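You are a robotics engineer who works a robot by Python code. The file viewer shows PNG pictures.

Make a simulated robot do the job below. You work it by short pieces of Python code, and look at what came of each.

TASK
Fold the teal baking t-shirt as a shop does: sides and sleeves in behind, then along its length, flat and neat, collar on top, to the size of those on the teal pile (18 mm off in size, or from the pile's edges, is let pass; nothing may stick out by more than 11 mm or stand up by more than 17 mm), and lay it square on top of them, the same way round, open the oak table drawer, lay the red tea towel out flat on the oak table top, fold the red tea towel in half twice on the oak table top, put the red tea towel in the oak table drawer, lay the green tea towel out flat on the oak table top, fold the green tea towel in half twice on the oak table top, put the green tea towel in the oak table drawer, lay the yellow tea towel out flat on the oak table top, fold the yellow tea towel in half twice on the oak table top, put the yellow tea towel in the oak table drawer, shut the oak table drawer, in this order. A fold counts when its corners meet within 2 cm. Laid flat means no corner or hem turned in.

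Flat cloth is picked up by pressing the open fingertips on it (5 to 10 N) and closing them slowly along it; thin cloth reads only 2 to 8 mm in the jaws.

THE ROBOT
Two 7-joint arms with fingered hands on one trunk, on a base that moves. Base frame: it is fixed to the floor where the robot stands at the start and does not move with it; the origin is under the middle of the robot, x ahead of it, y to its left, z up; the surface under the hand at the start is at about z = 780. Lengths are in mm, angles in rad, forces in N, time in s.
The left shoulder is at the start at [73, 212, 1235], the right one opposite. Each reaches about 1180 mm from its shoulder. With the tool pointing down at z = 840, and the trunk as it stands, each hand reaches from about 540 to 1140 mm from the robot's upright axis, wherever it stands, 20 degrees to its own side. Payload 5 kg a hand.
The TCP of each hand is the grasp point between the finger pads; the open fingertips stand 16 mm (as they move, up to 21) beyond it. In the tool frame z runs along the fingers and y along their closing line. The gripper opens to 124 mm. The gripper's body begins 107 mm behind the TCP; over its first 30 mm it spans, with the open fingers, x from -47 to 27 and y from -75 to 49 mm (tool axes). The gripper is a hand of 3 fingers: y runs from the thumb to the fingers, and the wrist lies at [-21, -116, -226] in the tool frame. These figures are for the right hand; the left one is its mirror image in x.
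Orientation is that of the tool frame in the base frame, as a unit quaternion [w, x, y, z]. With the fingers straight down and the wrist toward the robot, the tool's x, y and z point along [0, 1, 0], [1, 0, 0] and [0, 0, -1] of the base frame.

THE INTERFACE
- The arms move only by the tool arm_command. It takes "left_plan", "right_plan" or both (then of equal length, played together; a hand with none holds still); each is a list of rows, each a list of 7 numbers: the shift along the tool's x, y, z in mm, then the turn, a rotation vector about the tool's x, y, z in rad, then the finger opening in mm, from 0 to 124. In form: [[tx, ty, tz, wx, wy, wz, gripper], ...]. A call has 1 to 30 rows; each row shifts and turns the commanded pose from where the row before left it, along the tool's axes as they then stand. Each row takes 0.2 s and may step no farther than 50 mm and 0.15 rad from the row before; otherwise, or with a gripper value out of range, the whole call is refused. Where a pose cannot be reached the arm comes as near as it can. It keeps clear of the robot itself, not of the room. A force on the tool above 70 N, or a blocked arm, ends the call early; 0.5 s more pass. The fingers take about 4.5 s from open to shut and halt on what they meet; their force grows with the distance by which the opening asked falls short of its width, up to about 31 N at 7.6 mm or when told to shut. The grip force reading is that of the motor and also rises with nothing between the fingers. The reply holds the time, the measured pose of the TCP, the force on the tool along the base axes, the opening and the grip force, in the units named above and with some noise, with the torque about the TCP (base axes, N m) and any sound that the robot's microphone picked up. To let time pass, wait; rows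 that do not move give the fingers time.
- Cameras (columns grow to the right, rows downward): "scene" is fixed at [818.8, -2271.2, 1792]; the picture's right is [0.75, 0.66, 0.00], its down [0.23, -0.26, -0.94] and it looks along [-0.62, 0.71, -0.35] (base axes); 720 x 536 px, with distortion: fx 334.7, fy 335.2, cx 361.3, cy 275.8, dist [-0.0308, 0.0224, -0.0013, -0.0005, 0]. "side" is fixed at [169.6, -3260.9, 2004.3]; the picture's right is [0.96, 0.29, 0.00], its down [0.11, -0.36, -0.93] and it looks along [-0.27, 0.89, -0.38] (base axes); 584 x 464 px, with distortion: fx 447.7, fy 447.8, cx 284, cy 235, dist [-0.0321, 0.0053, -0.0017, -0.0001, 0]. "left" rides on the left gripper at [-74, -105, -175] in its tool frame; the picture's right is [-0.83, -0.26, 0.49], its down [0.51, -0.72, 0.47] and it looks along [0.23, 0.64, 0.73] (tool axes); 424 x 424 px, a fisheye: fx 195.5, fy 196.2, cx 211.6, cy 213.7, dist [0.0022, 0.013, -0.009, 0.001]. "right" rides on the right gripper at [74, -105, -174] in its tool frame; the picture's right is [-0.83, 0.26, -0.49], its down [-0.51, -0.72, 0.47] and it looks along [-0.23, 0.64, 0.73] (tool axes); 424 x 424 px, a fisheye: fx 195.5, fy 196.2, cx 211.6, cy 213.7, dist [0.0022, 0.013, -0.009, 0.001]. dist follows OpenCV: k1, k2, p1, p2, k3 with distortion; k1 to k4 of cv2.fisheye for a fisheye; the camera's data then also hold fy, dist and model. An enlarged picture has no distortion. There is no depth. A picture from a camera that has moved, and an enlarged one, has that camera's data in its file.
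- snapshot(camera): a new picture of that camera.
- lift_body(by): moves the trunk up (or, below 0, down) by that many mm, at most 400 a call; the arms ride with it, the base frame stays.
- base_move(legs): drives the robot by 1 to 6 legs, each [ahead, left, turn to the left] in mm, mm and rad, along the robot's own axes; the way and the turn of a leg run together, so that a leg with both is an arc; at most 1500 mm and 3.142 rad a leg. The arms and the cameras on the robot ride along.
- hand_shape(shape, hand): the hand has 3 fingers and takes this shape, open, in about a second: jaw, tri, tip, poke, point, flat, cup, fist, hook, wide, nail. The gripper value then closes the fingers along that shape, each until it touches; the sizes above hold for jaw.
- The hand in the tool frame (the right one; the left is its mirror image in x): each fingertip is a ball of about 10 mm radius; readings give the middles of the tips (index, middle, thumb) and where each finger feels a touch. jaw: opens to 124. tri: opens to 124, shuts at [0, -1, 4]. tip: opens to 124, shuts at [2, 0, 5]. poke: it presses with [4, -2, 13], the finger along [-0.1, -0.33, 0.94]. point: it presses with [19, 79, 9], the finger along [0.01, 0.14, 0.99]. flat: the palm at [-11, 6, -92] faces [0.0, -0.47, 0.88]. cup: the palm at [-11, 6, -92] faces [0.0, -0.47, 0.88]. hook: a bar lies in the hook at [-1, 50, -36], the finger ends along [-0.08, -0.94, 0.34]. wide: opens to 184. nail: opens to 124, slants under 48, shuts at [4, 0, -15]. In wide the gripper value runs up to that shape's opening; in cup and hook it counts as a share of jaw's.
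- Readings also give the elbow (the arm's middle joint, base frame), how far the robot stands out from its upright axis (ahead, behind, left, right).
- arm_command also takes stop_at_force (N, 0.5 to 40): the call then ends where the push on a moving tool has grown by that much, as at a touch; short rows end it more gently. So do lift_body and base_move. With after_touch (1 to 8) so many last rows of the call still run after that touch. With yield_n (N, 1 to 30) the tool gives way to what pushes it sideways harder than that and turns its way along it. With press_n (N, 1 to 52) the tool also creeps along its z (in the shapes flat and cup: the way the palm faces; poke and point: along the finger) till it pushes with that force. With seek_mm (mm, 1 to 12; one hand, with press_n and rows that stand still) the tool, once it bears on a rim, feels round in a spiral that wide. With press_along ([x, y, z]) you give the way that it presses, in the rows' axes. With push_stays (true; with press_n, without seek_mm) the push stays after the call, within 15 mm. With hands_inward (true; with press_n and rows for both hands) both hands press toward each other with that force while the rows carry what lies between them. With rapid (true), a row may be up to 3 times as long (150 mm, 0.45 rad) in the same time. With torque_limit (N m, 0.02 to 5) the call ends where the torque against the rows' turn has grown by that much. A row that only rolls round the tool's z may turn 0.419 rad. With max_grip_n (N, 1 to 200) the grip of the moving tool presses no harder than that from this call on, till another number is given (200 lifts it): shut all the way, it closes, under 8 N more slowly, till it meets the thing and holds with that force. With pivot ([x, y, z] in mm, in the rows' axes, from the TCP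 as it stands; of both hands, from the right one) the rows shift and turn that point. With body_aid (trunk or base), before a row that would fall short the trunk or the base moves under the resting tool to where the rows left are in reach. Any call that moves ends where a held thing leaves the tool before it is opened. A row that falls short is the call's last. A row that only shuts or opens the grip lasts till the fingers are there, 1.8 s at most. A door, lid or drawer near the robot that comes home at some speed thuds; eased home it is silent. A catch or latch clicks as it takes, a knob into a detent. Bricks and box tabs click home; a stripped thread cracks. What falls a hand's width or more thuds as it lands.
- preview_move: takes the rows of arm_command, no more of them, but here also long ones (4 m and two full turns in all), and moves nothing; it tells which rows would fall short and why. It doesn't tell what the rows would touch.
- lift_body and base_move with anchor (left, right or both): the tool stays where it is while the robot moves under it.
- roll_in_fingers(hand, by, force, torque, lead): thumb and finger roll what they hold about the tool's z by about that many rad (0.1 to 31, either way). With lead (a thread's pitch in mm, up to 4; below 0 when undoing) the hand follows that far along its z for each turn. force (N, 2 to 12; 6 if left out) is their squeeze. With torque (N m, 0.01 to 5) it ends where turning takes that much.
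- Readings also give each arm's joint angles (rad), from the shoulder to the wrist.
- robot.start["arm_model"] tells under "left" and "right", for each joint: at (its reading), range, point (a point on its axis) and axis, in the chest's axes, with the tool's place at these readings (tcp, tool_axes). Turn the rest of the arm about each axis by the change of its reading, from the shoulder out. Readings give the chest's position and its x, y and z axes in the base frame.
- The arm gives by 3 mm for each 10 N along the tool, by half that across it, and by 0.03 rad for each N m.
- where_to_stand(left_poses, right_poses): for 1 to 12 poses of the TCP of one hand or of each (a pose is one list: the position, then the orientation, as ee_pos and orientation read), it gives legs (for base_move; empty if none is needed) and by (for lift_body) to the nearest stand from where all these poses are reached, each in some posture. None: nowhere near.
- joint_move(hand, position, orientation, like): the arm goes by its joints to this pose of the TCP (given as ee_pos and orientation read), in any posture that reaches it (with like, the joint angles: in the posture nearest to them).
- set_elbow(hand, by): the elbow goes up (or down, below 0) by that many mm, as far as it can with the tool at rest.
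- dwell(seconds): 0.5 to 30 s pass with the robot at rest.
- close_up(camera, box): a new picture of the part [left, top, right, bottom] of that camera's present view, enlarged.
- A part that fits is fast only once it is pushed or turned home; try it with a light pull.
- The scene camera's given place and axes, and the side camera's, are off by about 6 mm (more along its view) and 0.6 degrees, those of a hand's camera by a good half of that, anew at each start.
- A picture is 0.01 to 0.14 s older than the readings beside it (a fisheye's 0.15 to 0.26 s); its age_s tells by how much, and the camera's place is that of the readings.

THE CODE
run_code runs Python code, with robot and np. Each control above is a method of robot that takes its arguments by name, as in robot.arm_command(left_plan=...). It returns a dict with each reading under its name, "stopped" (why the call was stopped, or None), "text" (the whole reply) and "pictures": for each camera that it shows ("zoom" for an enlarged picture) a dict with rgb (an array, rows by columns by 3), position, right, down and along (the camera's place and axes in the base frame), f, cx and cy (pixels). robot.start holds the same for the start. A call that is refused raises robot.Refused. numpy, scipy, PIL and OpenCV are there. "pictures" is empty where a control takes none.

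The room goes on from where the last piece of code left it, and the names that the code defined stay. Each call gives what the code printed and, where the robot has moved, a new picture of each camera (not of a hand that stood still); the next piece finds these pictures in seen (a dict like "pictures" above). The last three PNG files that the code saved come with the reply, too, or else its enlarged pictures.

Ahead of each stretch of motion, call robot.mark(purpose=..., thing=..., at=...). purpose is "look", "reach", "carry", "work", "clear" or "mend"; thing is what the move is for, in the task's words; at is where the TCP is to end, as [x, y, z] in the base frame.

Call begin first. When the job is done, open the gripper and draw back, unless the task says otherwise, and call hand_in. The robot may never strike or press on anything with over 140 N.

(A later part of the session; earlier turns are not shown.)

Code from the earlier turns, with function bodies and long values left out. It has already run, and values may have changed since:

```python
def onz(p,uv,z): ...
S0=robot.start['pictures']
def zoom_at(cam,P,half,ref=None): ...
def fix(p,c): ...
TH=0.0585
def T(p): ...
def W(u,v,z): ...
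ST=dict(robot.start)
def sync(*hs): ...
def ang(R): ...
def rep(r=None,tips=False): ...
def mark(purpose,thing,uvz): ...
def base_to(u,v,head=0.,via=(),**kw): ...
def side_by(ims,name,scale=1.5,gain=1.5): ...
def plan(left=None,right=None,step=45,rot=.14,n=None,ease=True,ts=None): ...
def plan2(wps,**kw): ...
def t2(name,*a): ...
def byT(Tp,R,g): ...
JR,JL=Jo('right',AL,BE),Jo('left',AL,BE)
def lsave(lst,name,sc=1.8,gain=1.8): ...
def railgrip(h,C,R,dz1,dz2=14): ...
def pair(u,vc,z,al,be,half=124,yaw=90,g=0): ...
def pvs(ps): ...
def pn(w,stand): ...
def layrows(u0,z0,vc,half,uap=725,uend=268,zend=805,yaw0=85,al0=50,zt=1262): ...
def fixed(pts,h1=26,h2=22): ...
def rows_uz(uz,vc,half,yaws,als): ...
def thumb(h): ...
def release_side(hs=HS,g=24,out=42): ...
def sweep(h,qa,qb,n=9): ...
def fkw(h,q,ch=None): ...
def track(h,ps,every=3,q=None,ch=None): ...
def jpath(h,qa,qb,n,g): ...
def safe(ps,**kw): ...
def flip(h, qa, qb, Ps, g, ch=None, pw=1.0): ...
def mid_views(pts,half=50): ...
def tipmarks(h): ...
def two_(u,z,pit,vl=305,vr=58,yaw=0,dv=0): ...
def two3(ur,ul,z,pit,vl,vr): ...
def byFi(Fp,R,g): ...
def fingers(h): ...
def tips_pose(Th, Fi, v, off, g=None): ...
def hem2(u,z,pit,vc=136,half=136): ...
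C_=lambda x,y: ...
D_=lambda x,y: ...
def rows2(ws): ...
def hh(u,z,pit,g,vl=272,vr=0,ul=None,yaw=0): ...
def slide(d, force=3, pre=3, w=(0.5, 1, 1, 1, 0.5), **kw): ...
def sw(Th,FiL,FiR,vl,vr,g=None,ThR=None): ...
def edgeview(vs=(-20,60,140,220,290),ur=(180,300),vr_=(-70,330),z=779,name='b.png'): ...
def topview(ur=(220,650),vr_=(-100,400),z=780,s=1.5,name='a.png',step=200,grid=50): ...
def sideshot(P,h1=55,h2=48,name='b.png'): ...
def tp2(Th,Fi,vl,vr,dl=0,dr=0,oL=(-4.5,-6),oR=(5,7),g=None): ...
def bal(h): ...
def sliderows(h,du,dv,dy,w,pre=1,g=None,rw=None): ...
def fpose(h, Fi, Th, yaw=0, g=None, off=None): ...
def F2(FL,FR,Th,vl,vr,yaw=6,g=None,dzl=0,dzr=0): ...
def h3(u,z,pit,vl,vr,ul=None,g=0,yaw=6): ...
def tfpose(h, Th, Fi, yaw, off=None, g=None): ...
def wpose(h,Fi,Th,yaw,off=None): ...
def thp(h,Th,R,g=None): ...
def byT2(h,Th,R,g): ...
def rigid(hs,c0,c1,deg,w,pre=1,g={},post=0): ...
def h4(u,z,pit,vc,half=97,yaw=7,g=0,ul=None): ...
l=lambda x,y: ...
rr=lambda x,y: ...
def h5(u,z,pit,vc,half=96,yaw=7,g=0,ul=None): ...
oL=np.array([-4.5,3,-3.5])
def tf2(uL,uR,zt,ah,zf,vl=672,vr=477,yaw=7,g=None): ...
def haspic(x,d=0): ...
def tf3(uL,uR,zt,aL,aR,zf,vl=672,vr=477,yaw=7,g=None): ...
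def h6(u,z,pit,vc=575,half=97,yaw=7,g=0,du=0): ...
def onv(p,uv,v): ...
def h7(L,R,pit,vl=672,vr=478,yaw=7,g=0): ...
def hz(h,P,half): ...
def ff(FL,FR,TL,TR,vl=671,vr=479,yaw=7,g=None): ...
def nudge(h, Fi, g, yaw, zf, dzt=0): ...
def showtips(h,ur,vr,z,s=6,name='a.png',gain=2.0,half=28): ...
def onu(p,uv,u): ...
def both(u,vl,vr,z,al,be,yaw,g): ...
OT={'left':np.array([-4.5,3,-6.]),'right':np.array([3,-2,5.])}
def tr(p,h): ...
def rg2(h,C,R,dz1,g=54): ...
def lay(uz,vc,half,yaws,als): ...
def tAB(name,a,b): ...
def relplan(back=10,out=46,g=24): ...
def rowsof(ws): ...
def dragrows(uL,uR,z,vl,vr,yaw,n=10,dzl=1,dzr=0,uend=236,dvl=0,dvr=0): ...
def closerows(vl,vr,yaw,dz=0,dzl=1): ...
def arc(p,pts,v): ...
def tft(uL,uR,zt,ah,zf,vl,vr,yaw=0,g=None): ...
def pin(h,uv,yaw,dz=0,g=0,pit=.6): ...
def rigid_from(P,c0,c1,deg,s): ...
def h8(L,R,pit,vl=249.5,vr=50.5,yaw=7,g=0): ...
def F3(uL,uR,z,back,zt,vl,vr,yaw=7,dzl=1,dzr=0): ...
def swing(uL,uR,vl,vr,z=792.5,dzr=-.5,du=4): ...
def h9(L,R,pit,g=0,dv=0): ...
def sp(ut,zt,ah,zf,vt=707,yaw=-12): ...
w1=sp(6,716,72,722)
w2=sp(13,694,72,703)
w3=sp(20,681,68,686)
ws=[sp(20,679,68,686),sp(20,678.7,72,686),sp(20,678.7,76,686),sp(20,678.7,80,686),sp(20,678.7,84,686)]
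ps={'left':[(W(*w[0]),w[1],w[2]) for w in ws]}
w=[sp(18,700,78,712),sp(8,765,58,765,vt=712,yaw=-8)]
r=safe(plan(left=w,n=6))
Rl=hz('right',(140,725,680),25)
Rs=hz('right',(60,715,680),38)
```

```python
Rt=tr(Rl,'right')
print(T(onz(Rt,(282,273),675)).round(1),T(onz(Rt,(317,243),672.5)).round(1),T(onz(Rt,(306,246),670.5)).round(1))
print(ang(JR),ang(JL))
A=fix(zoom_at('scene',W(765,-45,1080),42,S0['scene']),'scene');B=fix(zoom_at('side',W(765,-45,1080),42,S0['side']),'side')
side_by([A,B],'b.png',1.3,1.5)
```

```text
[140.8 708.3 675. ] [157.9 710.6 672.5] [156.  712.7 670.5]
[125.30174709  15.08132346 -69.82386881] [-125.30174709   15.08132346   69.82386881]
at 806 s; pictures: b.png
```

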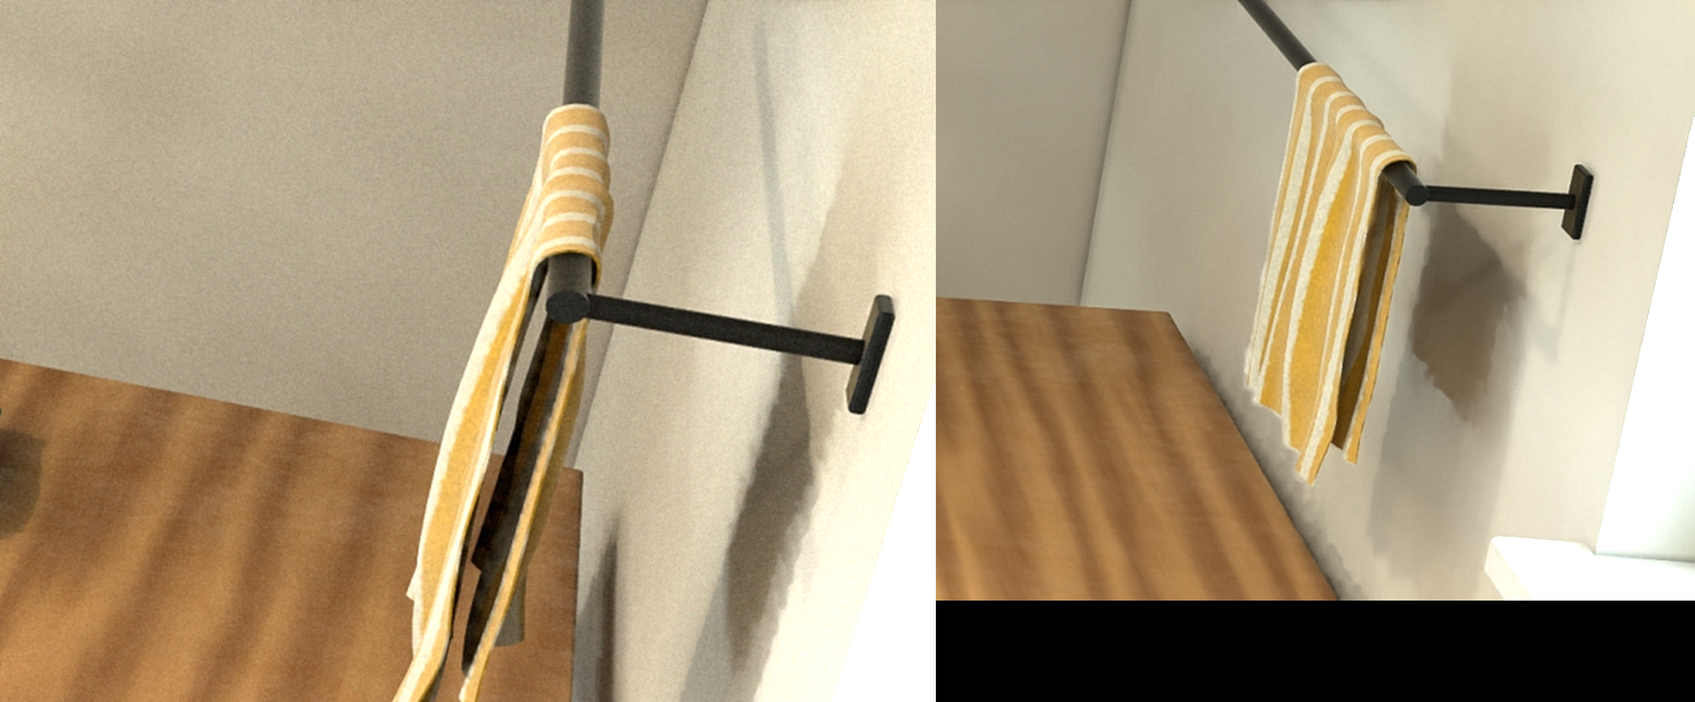

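```python
vc=-46;SG=(-240,vc,0)
sync()
up=dict(left=((55,715,860),(-12,3,0),44),right=((65,500,865),(12,-2,0),44))
wps=[up,pn(both(500,vc+143,vc-143,965,25,3,15,44),SG)]+[pn(w,SG) for w in [both(555,vc+153,vc-153,985,32,15,30,44),both(610,vc+163,vc-163,990,35,35,55,44),dict(left=((668,vc+166,980),JL,44),right=((662,vc-166,980),JR,44))]]
ps=plan2(wps)
track('left',ps['left'],5);track('right',ps['right'],5);print(pvs(ps))
```

```text
l [ 98. 734. 922.] [-13.  15.   0.] [ 1.78  0.98 -1.56  2.22  0.46 -1.08  1.27] 0 [-240. 1200. 1150.]
    l [194. 765. 983.] [-31.  42.   8.] [ 1.61  1.07 -1.41  2.06 -0.08 -0.54  1.34] 0 [-290. 1220. 1130.]
    l [249. 776. 990.] [-76.  49.  38.] [ 1.22  0.94 -0.88  1.74 -0.49  0.2   1.19] 0 [-300. 1190. 1020.]
    l [293. 780. 987.] [-111.   31.   63.] [ 1.31  0.79 -0.82  1.41 -0.6   0.76  0.81] 0 [-250. 1140. 1010.]
    l [316. 780. 980.] [-125.   15.   70.] [ 1.42  0.71 -0.85  1.22 -0.7   1.03  0.58] 0 [-200. 1110. 1030.]
    r [ 99. 487. 920.] [14. 11. -0.] [ 1.47  0.93 -1.18  2.2   0.54 -1.22  1.04] 0 [-240.   30. 1070.]
    r [190. 463. 982.] [30. 40. -6.] [ 1.35  1.02 -1.08  2.08  0.13 -0.61  1.04] 0 [-290.    0. 1070.]
    r [250. 452. 990.] [ 75.  49. -36.] [ 1.3   0.97 -1.    1.76 -0.13  0.13  0.89] 0 [-290.   20. 1050.]
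    r [293. 449. 987.] [112.  31. -63.] [ 1.43  0.86 -1.05  1.43 -0.35  0.68  0.66] 0 [-230.   50. 1060.]
    r [313. 448. 980.] [126.  15. -70.] [ 1.53  0.79 -1.09  1.25 -0.49  0.95  0.47] 0 [-190.   80. 1070.]
24: every row is in reach
at 806 s; pictures: scene, side
```

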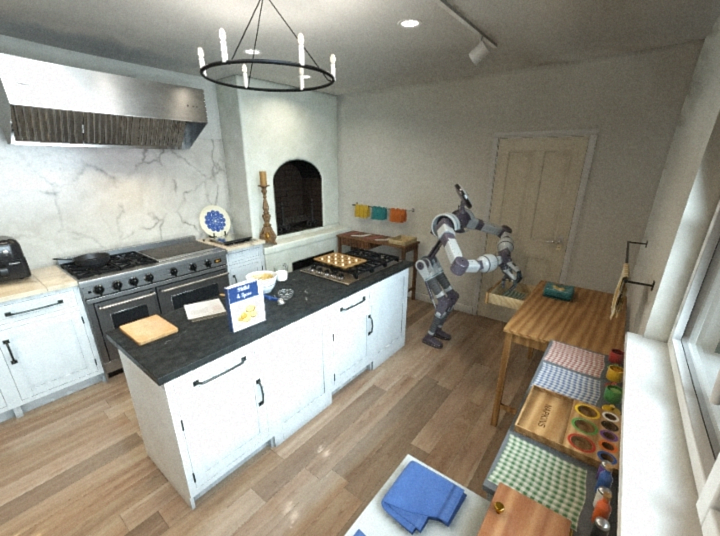

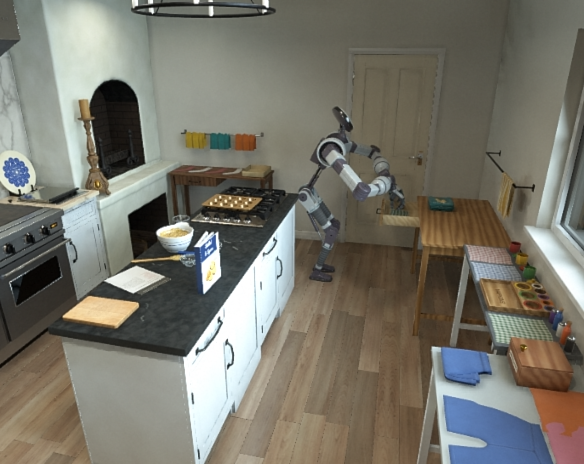

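```python
mark('reach','yellow tea towel',(662,vc-166,980))
r=safe(ps);rep()
r=base_to(-240,vc,via=[(-455,430,0.)]);rep(r)
x,y,a=ST['robot x, y, heading'];print(T([x,y,0]),a-TH)
Lp=hz('left',(757,100,965),45);Rp=hz('right',(750,-190,965),45)
lsave([Lp,Rp],'a.png',1.8,1.6)
A=fix(zoom_at('scene',W(760,-150,975),20,S0['scene']),'scene');B=fix(zoom_at('side',W(760,-80,975),22,S0['side']),'side')
side_by([A,B],'b.png',1.3,1.5)
```

```text
24: every row is in reach
left [316.3 781.  978.8] [-124.3   15.4   69.8] open 42.6 gf 0.0 F [ 0.2 -0.  -0.2] q [ 1.34  0.65 -0.66  1.22 -0.87  1.09  0.66] dcmd [ 0.6  0.9 -1.2]
right [311.5 448.  980.9] [125.9  14.9 -69.8] open 43.5 gf 0.0 F [ 0.1 -0.2  0.1] q [ 1.51  0.78 -1.05  1.26 -0.52  0.96  0.49] dcmd [-1.3 -0.2  0.9]
left [669.9 111.3 978.8] [-125.9   15.5   69.7] open 42.6 gf 0.1 F [ 0.3  0.1 -0.2] q [ 1.34  0.65 -0.66  1.22 -0.87  1.09  0.66] dcmd [0. 0. 0.]
right [ 655.5 -222.2  981.1] [124.1  14.9 -69.8] open 43.5 gf 0.0 F [ 0.1 -0.4  0.4] q [ 1.51  0.78 -1.05  1.26 -0.52  0.96  0.49] dcmd [0. 0. 0.]
t: 818.0 | trunk travel left (down, up): [-429.0, 135.0] | robot x, y, heading: [-235.7, -58.1, 0.04] | stands out: [950.0, 260.0, 580.0, 620.0] | chest position: [-185.2, -51.7, 1243.4] | stops so far: 1
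[-238.69371456  -44.22002523    0.        ] -0.018500000000000003
at 818 s; pictures: scene, right, left, side, a.png, b.png
```

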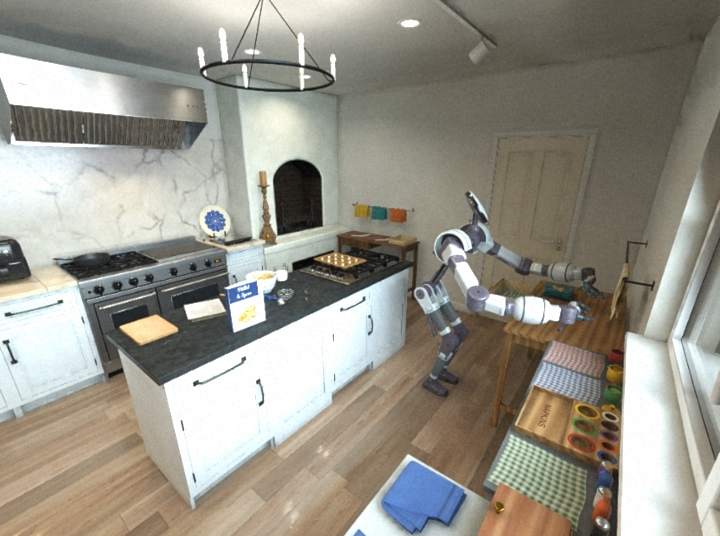

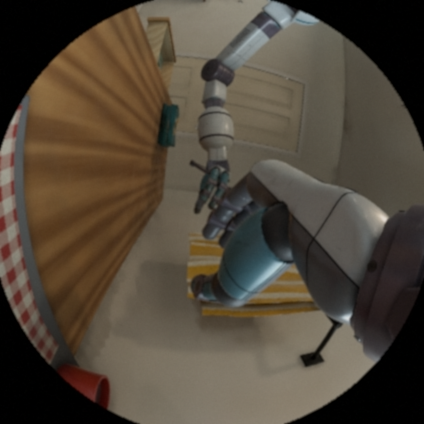

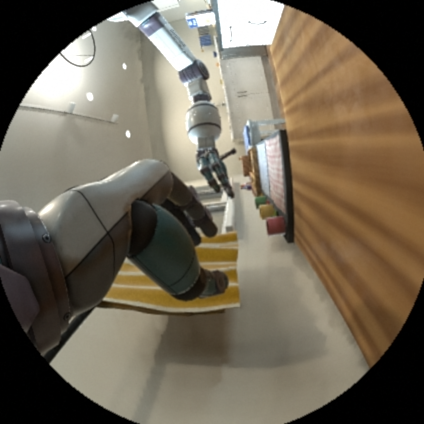

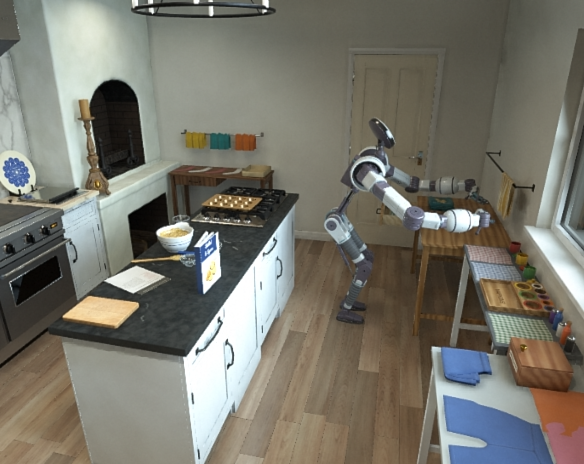

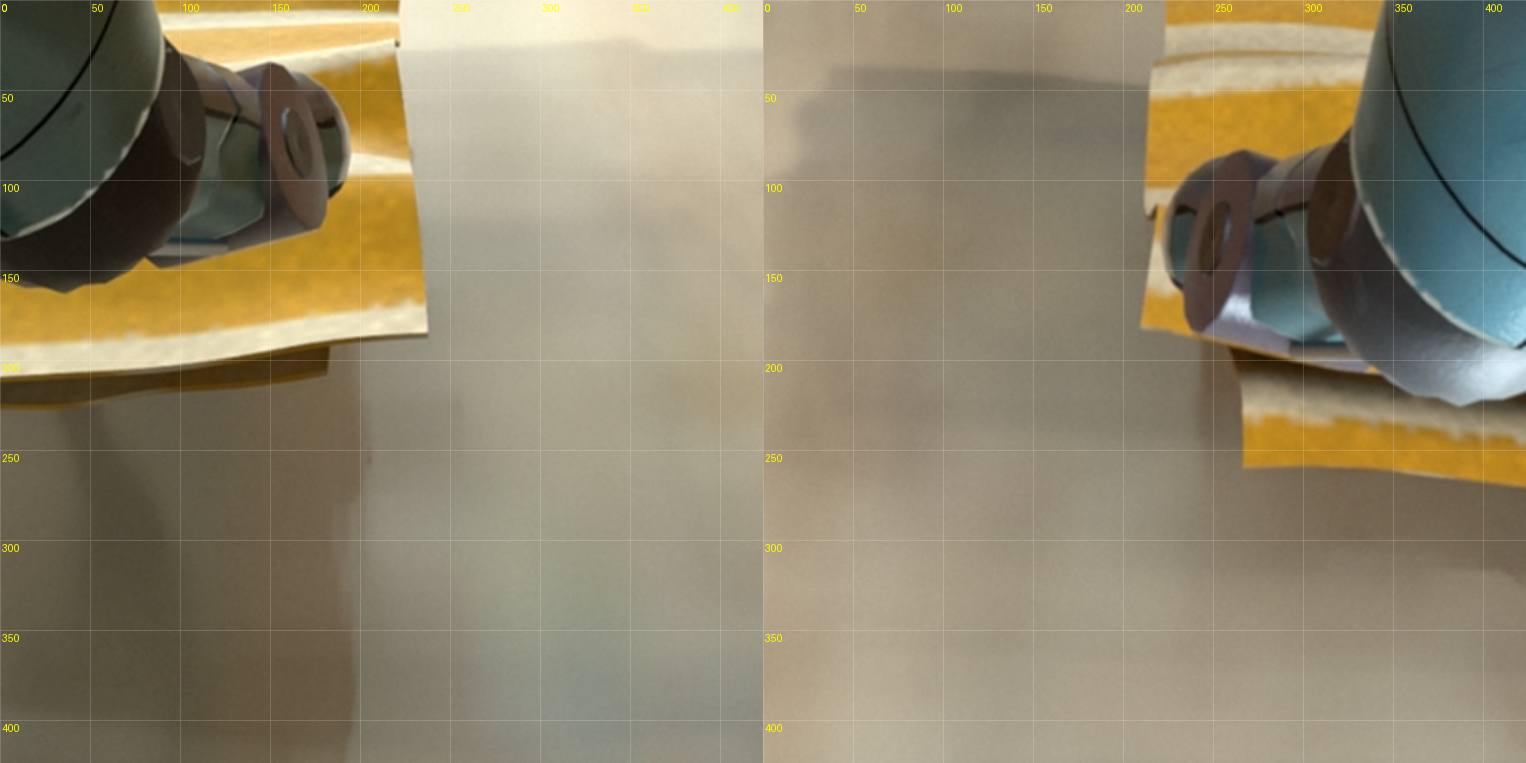

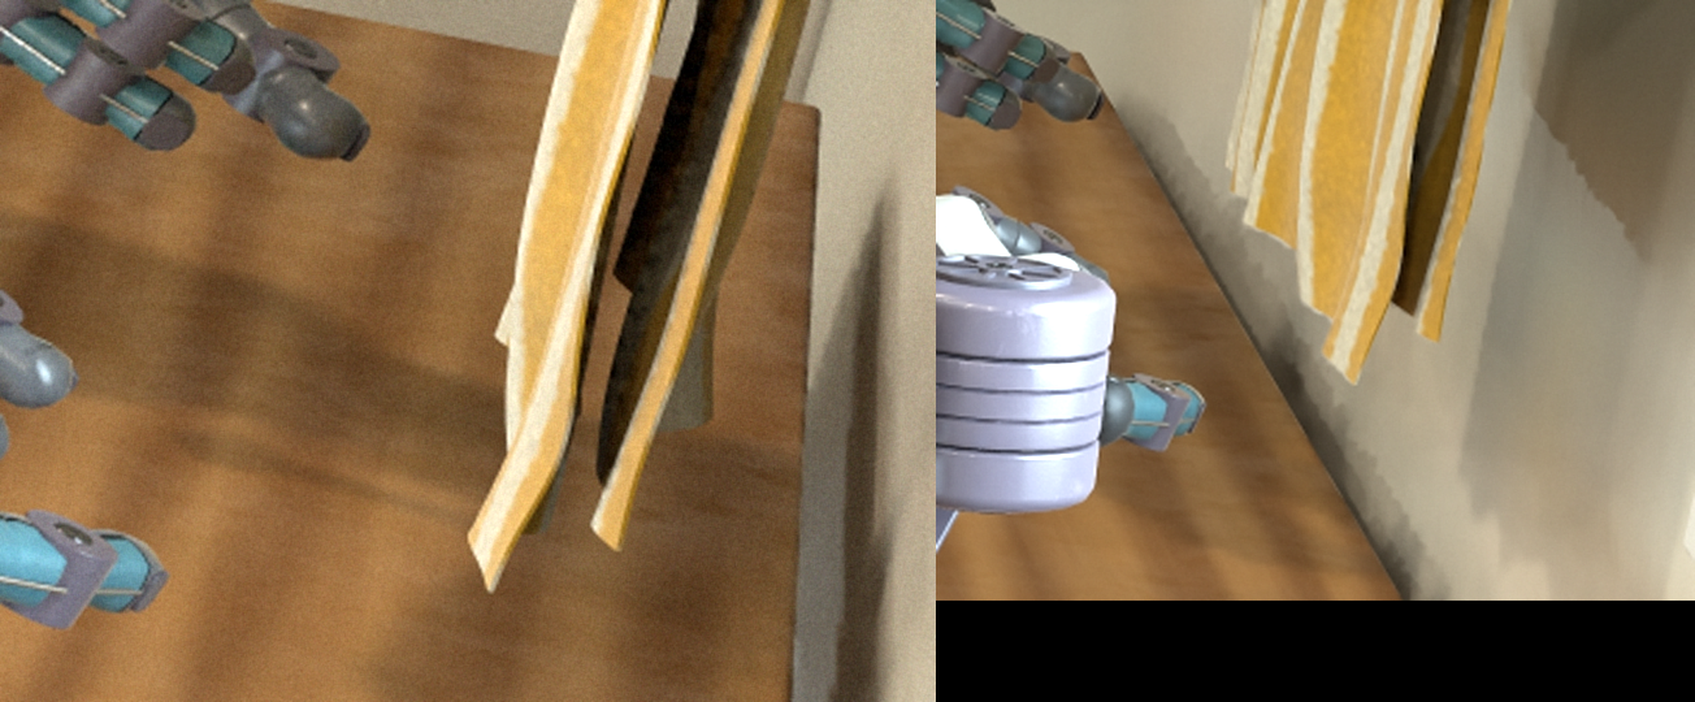

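```python
Lt=tr(Lp,'left');Rt=tr(Rp,'right')
a_=lambda x,y:(A,(x/1.3,y/1.3));b_=lambda x,y:(B,((x-936)/1.3,y/1.3))
t2('front R',(Rt,(210,182)),a_(492,591),b_(1356,384))
t2('front R (hand+scene)',(Rt,(210,182)),a_(492,591))
t2('back R',(Rt,(267,260)),a_(621,550),b_(1440,341))
t2('front L',(Lt,(238,187)),a_(496,335),b_(1226,166))
t2('front L (hand+side)',(Lt,(238,187)),b_(1226,166))
t2('back L',(Lt,(182,208)),a_(614,273))
t2('R wave',(Rt,(213,120)),a_(468,541),b_(1323,352))
print(thumb('left'),thumb('right'))
for h,R in(('left',JL),('right',JR)): print(h,'x',T(R[:,0]).round(2),'y',T(R[:,1]).round(2),'z',T(R[:,2]).round(2))
```

```text
front R [ 755.8 -173.2  958.6] [0.7, 1.2, 1.4]
front R (hand+scene) [ 756.8 -172.5  958.9] [0.5, 0.5]
back R [ 779.2 -187.1  983.8] [0.8, 1.1, 1.2]
front L [755.4 105.2 948.7] [8.2, 16.9, 8.8]
front L (hand+side) [757.2 109.8 956.1] [0.4, 0.4]
back L [775.6  94.7 970.3] [7.9, 7.9]
R wave [ 749.4 -142.5  959.3] [0.9, 0.7, 1.5]
[691.66857719 134.18245306 968.58126618] [ 676.02117287 -246.10237571  971.08813268]
left x [ 0.42 -0.    0.91] y [-0.56 -0.79  0.26] z [ 0.71 -0.62 -0.33]
right x [-0.42  0.   -0.91] y [-0.56  0.79  0.26] z [ 0.71  0.62 -0.33]
at 818 s; pictures: none, as the robot has not moved
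```

```python
for u in (770,775,780,785): print(u,onu(Lt,(182,208),u).round(1))
CL=np.array([757,109,956.])+OT['left'];CR=np.array([756,-173,958.7])+OT['right']
wl=rg2('left',CL,JL,5);wr=rg2('right',CR,JR,8)
ps=plan(left=wl,right=wr,step=18)
track('left',ps['left'],4);track('right',ps['right'],4)
mark('reach','yellow tea towel',wr[-1][0])
r=safe(ps);rep(r,True)
Lp=hz('left',(757,100,965),45);Rp=hz('right',(755,-170,965),45)
lsave([Lp,Rp],'a.png',1.8,1.6)
A=fix(zoom_at('scene',W(760,-150,975),20,S0['scene']),'scene');B=fix(zoom_at('side',W(760,-80,975),22,S0['side']),'side')
side_by([A,B],'b.png',1.3,1.5)
```

```text
770 [770.  104.6 976.6]
775 [775.   99.3 977.4]
780 [780.   94.1 978.2]
785 [785.   88.9 978.9]
    l [714. 119. 967.] [-125.   15.   70.] [ 1.42  0.58 -0.68  1.03 -0.87  1.16  0.58] 0 [ 190.  410. 1010.]
    l [750.  86. 966.] [-125.   15.   70.] [ 1.5   0.48 -0.72  0.86 -0.88  1.18  0.53] 0 [ 220.  360. 1030.]
    l [749.  72. 966.] [-125.   15.   70.] [ 1.49  0.47 -0.73  0.88 -0.88  1.15  0.54] 0 [ 220.  360. 1020.]
    r [ 704. -188.  985.] [125.  15. -70.] [ 1.58  0.65 -1.07  1.07 -0.54  1.02  0.48] 0 [ 190. -520. 1070.]
    r [ 756. -153.  982.] [125.  15. -70.] [ 1.65  0.48 -1.08  0.81 -0.55  1.1   0.44] 0 [ 230. -450. 1080.]
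    r [ 755. -135.  982.] [125.  15. -70.] [ 1.65  0.47 -1.09  0.84 -0.56  1.07  0.44] 0 [ 230. -450. 1080.]
10: every row is in reach
left [749.5  71.4 965.6] [-125.5   15.    69.9] open 53.4 gf 0.1 F [ 0.1 -0.  -0.2] q [ 1.49  0.46 -0.71  0.88 -0.9   1.17  0.55] dcmd [ 0.5 -0.4  0.1]
    tips [[-8.6, 36.7, 5.3], [16.4, 36.3, 4.6], [0.1, -37.6, 3.8]] [[729.0, 39.3, 965.5], [739.3, 40.0, 988.3], [773.3, 98.6, 954.7]]
right [ 755.9 -134.9  981.8] [125.3  15.2 -70. ] open 52.5 gf 0.1 F [ 0.1 -0.5  0.3] q [ 1.64  0.47 -1.08  0.84 -0.57  1.06  0.45] dcmd [ 0.5 -0.1 -0.4]
    tips [[9.3, 37.1, 5.2], [-16.8, 37.5, 6.1], [0.1, -36.5, 3.7]] [[735.0, -102.5, 981.4], [746.4, -101.7, 1004.8], [778.9, -161.4, 970.9]]
t: 820.5 | left joints allow a turn about the tool's z of: [2.967, -6.283] | right joints allow a turn about the tool's z of: [6.109, -3.142] | trunk travel left (down, up): [-429.0, 135.0] | robot x, y, heading: [-235.6, -58.3, 0.04] | stands out: [1040.0, 260.0, 490.0, 490.0] | chest position: [-184.8, -52.2, 1243.4] | stops so far: 1
at 821 s; pictures: scene, right, left, side, a.png, b.png
```

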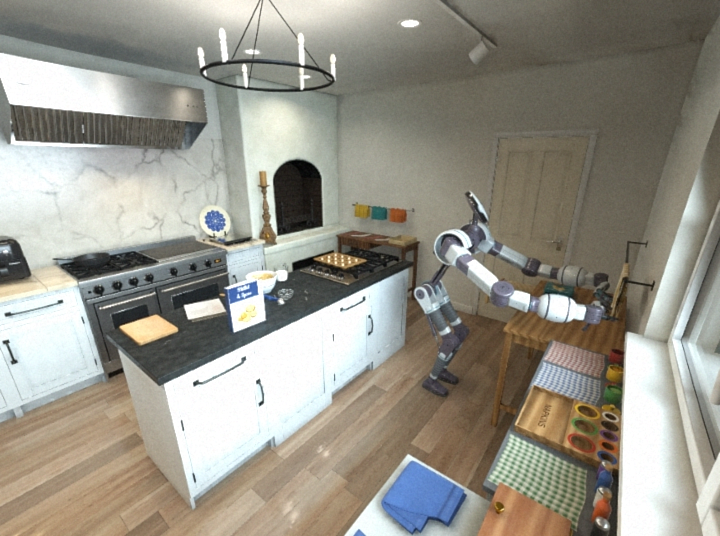

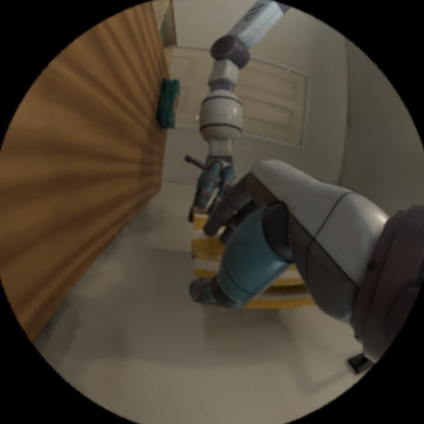

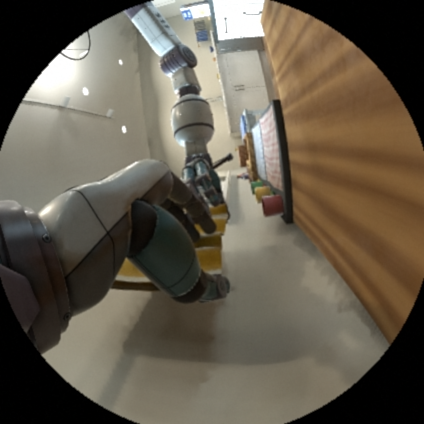

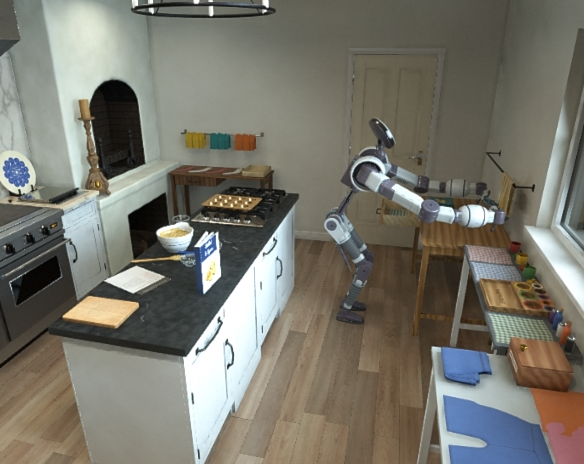

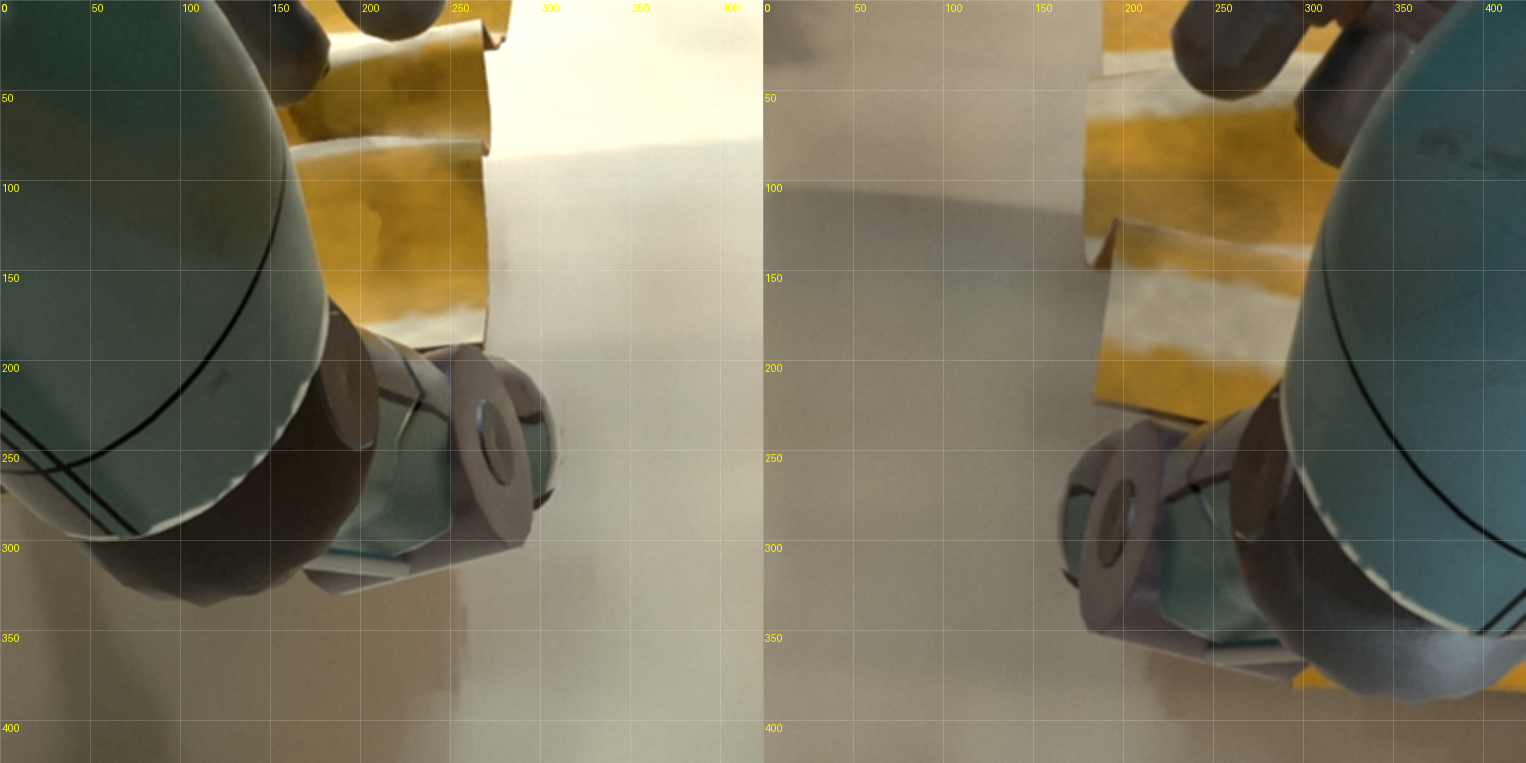

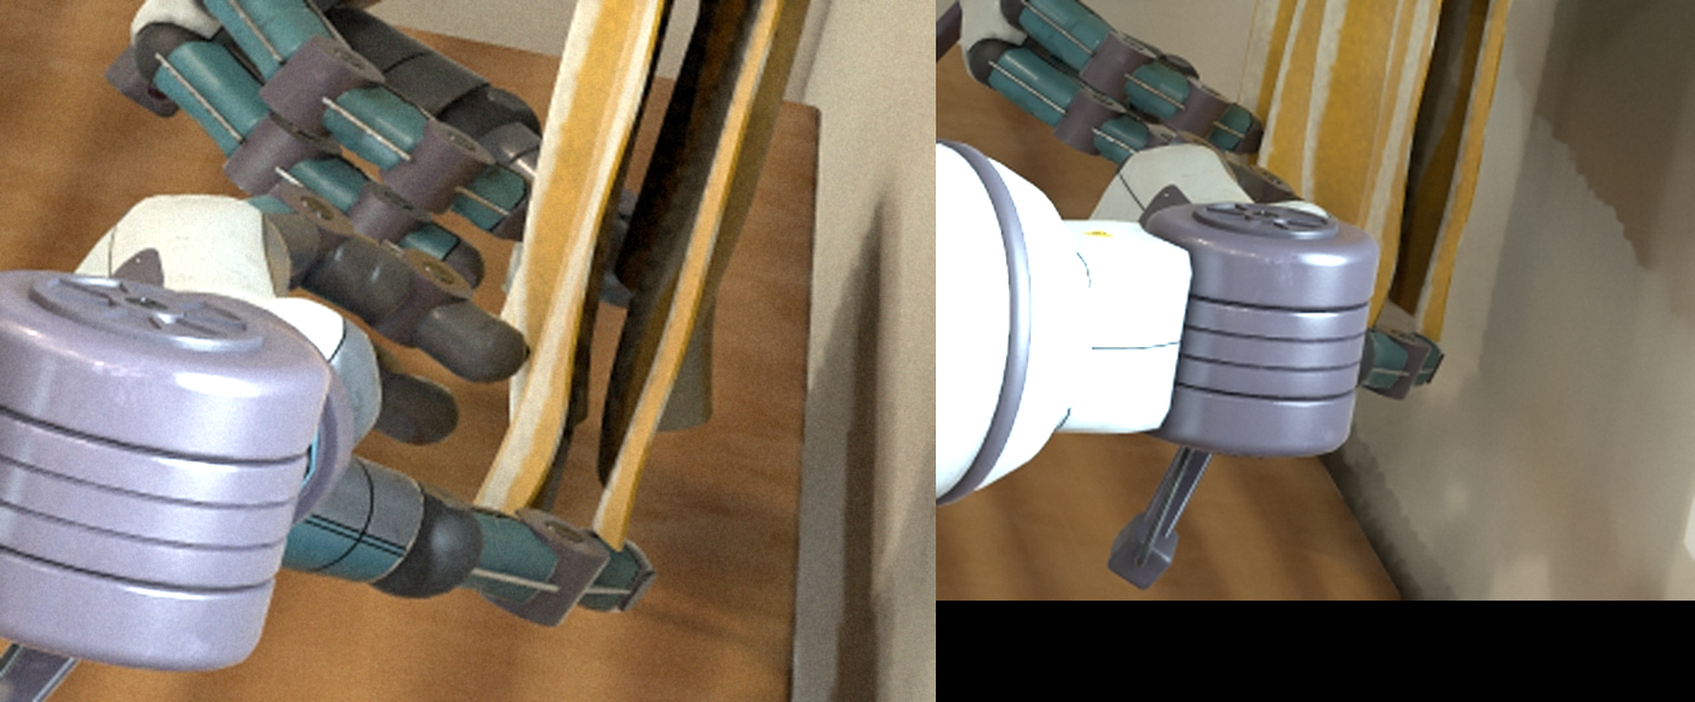

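```python
Lt=tr(Lp,'left');Rt=tr(Rp,'right')
for u in (752,757,762): print(u,'L',onu(Lt,(269,191),u).round(1),'R',onu(Rt,(184,222),u).round(1))
print('thumbs true',thumb('left')-OT['left'],thumb('right')-OT['right'])
L2=hz('left',(755,-165,965),14);R2=hz('right',(757,100,965),14)
lsave([L2,R2],'a.png',1.8,1.8)
```

```text
752 L [752.  116.4 954.6] R [ 752.  -172.2  957.2]
757 L [757.  108.6 955.6] R [ 757.  -164.8  957.8]
762 L [762.  100.8 956.6] R [ 762.  -157.5  958.5]
thumbs true [777.78051359  95.63550566 960.68754934] [ 775.85455511 -159.41036536  965.94554803]
at 821 s; pictures: a.png
```

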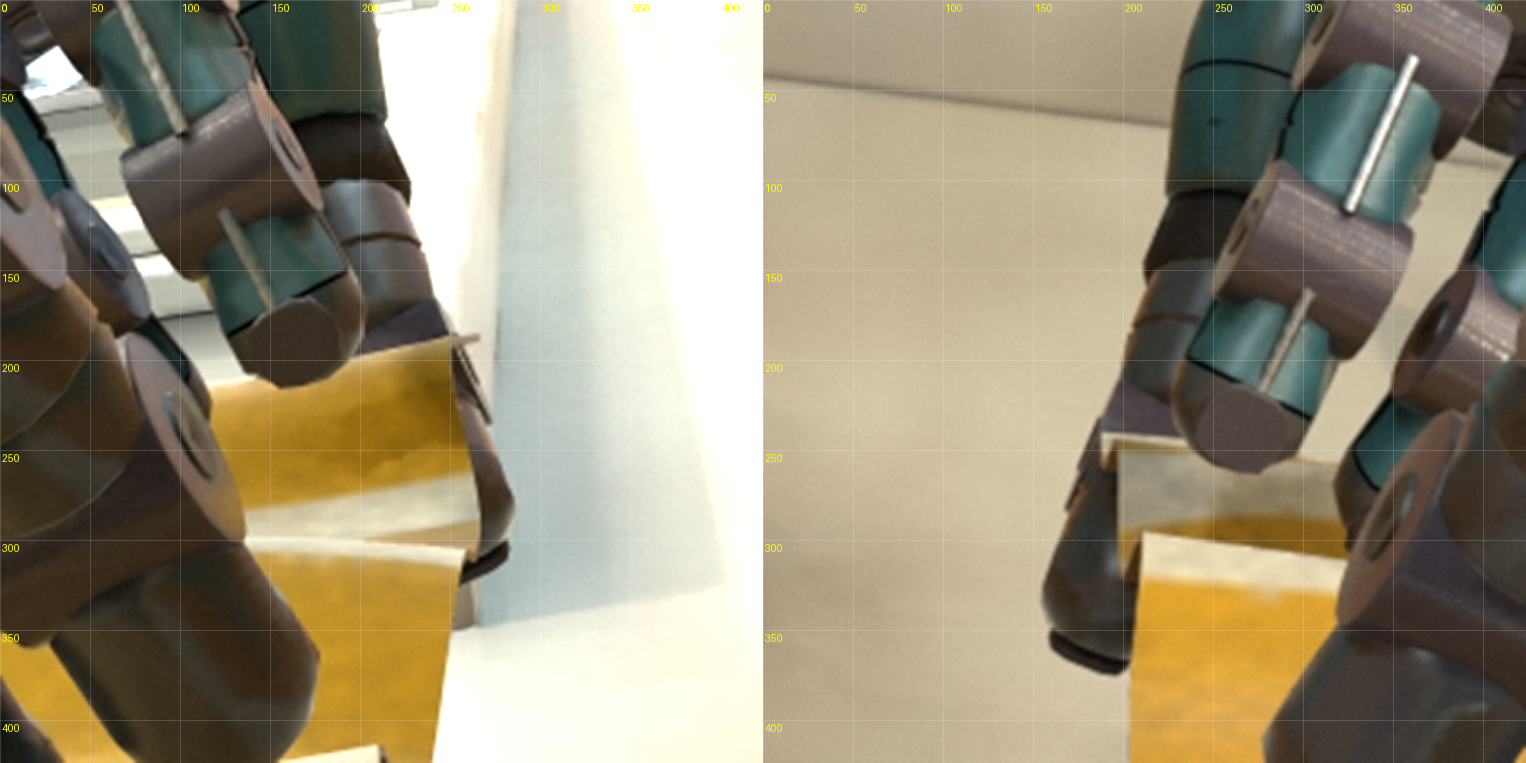

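```python
def yT(tl,tr_,g): return dict(left=byT(np.array(tl,float)+OT['left'],JL,g),right=byT(np.array(tr_,float)+OT['right'],JR,g))
wp=[yT((756,91,965),(754,-155,970),50),yT((738,89.5,973),(737,-153,977),42),yT((724,89,979),(724,-152,981),36)]
mark('reach','yellow tea towel',wp[-1]['right'][0])
r=safe(plan2(wp,n=6));rep(r,True)
Lp=hz('left',(725,95,975),50);Rp=hz('right',(725,-160,975),50)
lsave([Lp,Rp],'a.png',1.8,1.6)
L2=hz('left',(725,-160,975),16);R2=hz('right',(725,95,975),16)
lsave([L2,R2],'c.png',1.8,1.8)
A=fix(zoom_at('scene',W(740,-130,985),22,S0['scene']),'scene');B=fix(zoom_at('side',W(740,-50,1000),26,S0['side']),'side')
side_by([A,B],'b.png',1.3,1.5)
```

```text
6: every row is in reach
left [702.4  72.5 981.3] [-125.4   14.9   69.8] open 36.0 gf 0.0 F [ 0.1 -0.6 -0.5] q [ 1.4   0.57 -0.7   1.14 -0.9   1.07  0.65] dcmd [ 0.5 -0.4  0.1]
    tips [[-8.7, 26.8, 4.5], [15.8, 27.3, 5.3], [0.3, -27.6, 3.6]] [[687.0, 48.6, 978.8], [697.6, 47.6, 1000.9], [720.6, 92.0, 973.3]]
right [ 709.5 -134.4  994.6] [125.3  15.2 -70. ] open 36.6 gf 0.0 F [ 0.3 -0.3  0.2] q [ 1.59  0.6  -1.08  1.1  -0.58  0.95  0.52] dcmd [0.  0.5 0.4]
    tips [[9.4, 26.9, 3.8], [-15.6, 27.2, 5.0], [1.3, -28.0, 3.7]] [[693.2, -110.8, 991.9], [704.4, -110.0, 1014.2], [727.2, -154.2, 984.9]]
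t: 822.8 | left joints allow a turn about the tool's z of: [2.967, -5.236] | right joints allow a turn about the tool's z of: [5.236, -3.142] | trunk travel left (down, up): [-429.0, 135.0] | robot x, y, heading: [-235.6, -58.3, 0.04] | stands out: [990.0, 260.0, 540.0, 540.0] | chest position: [-184.6, -52.3, 1243.6] | stops so far: 1
at 823 s; pictures: scene, right, left, side, a.png, c.png, b.png
```

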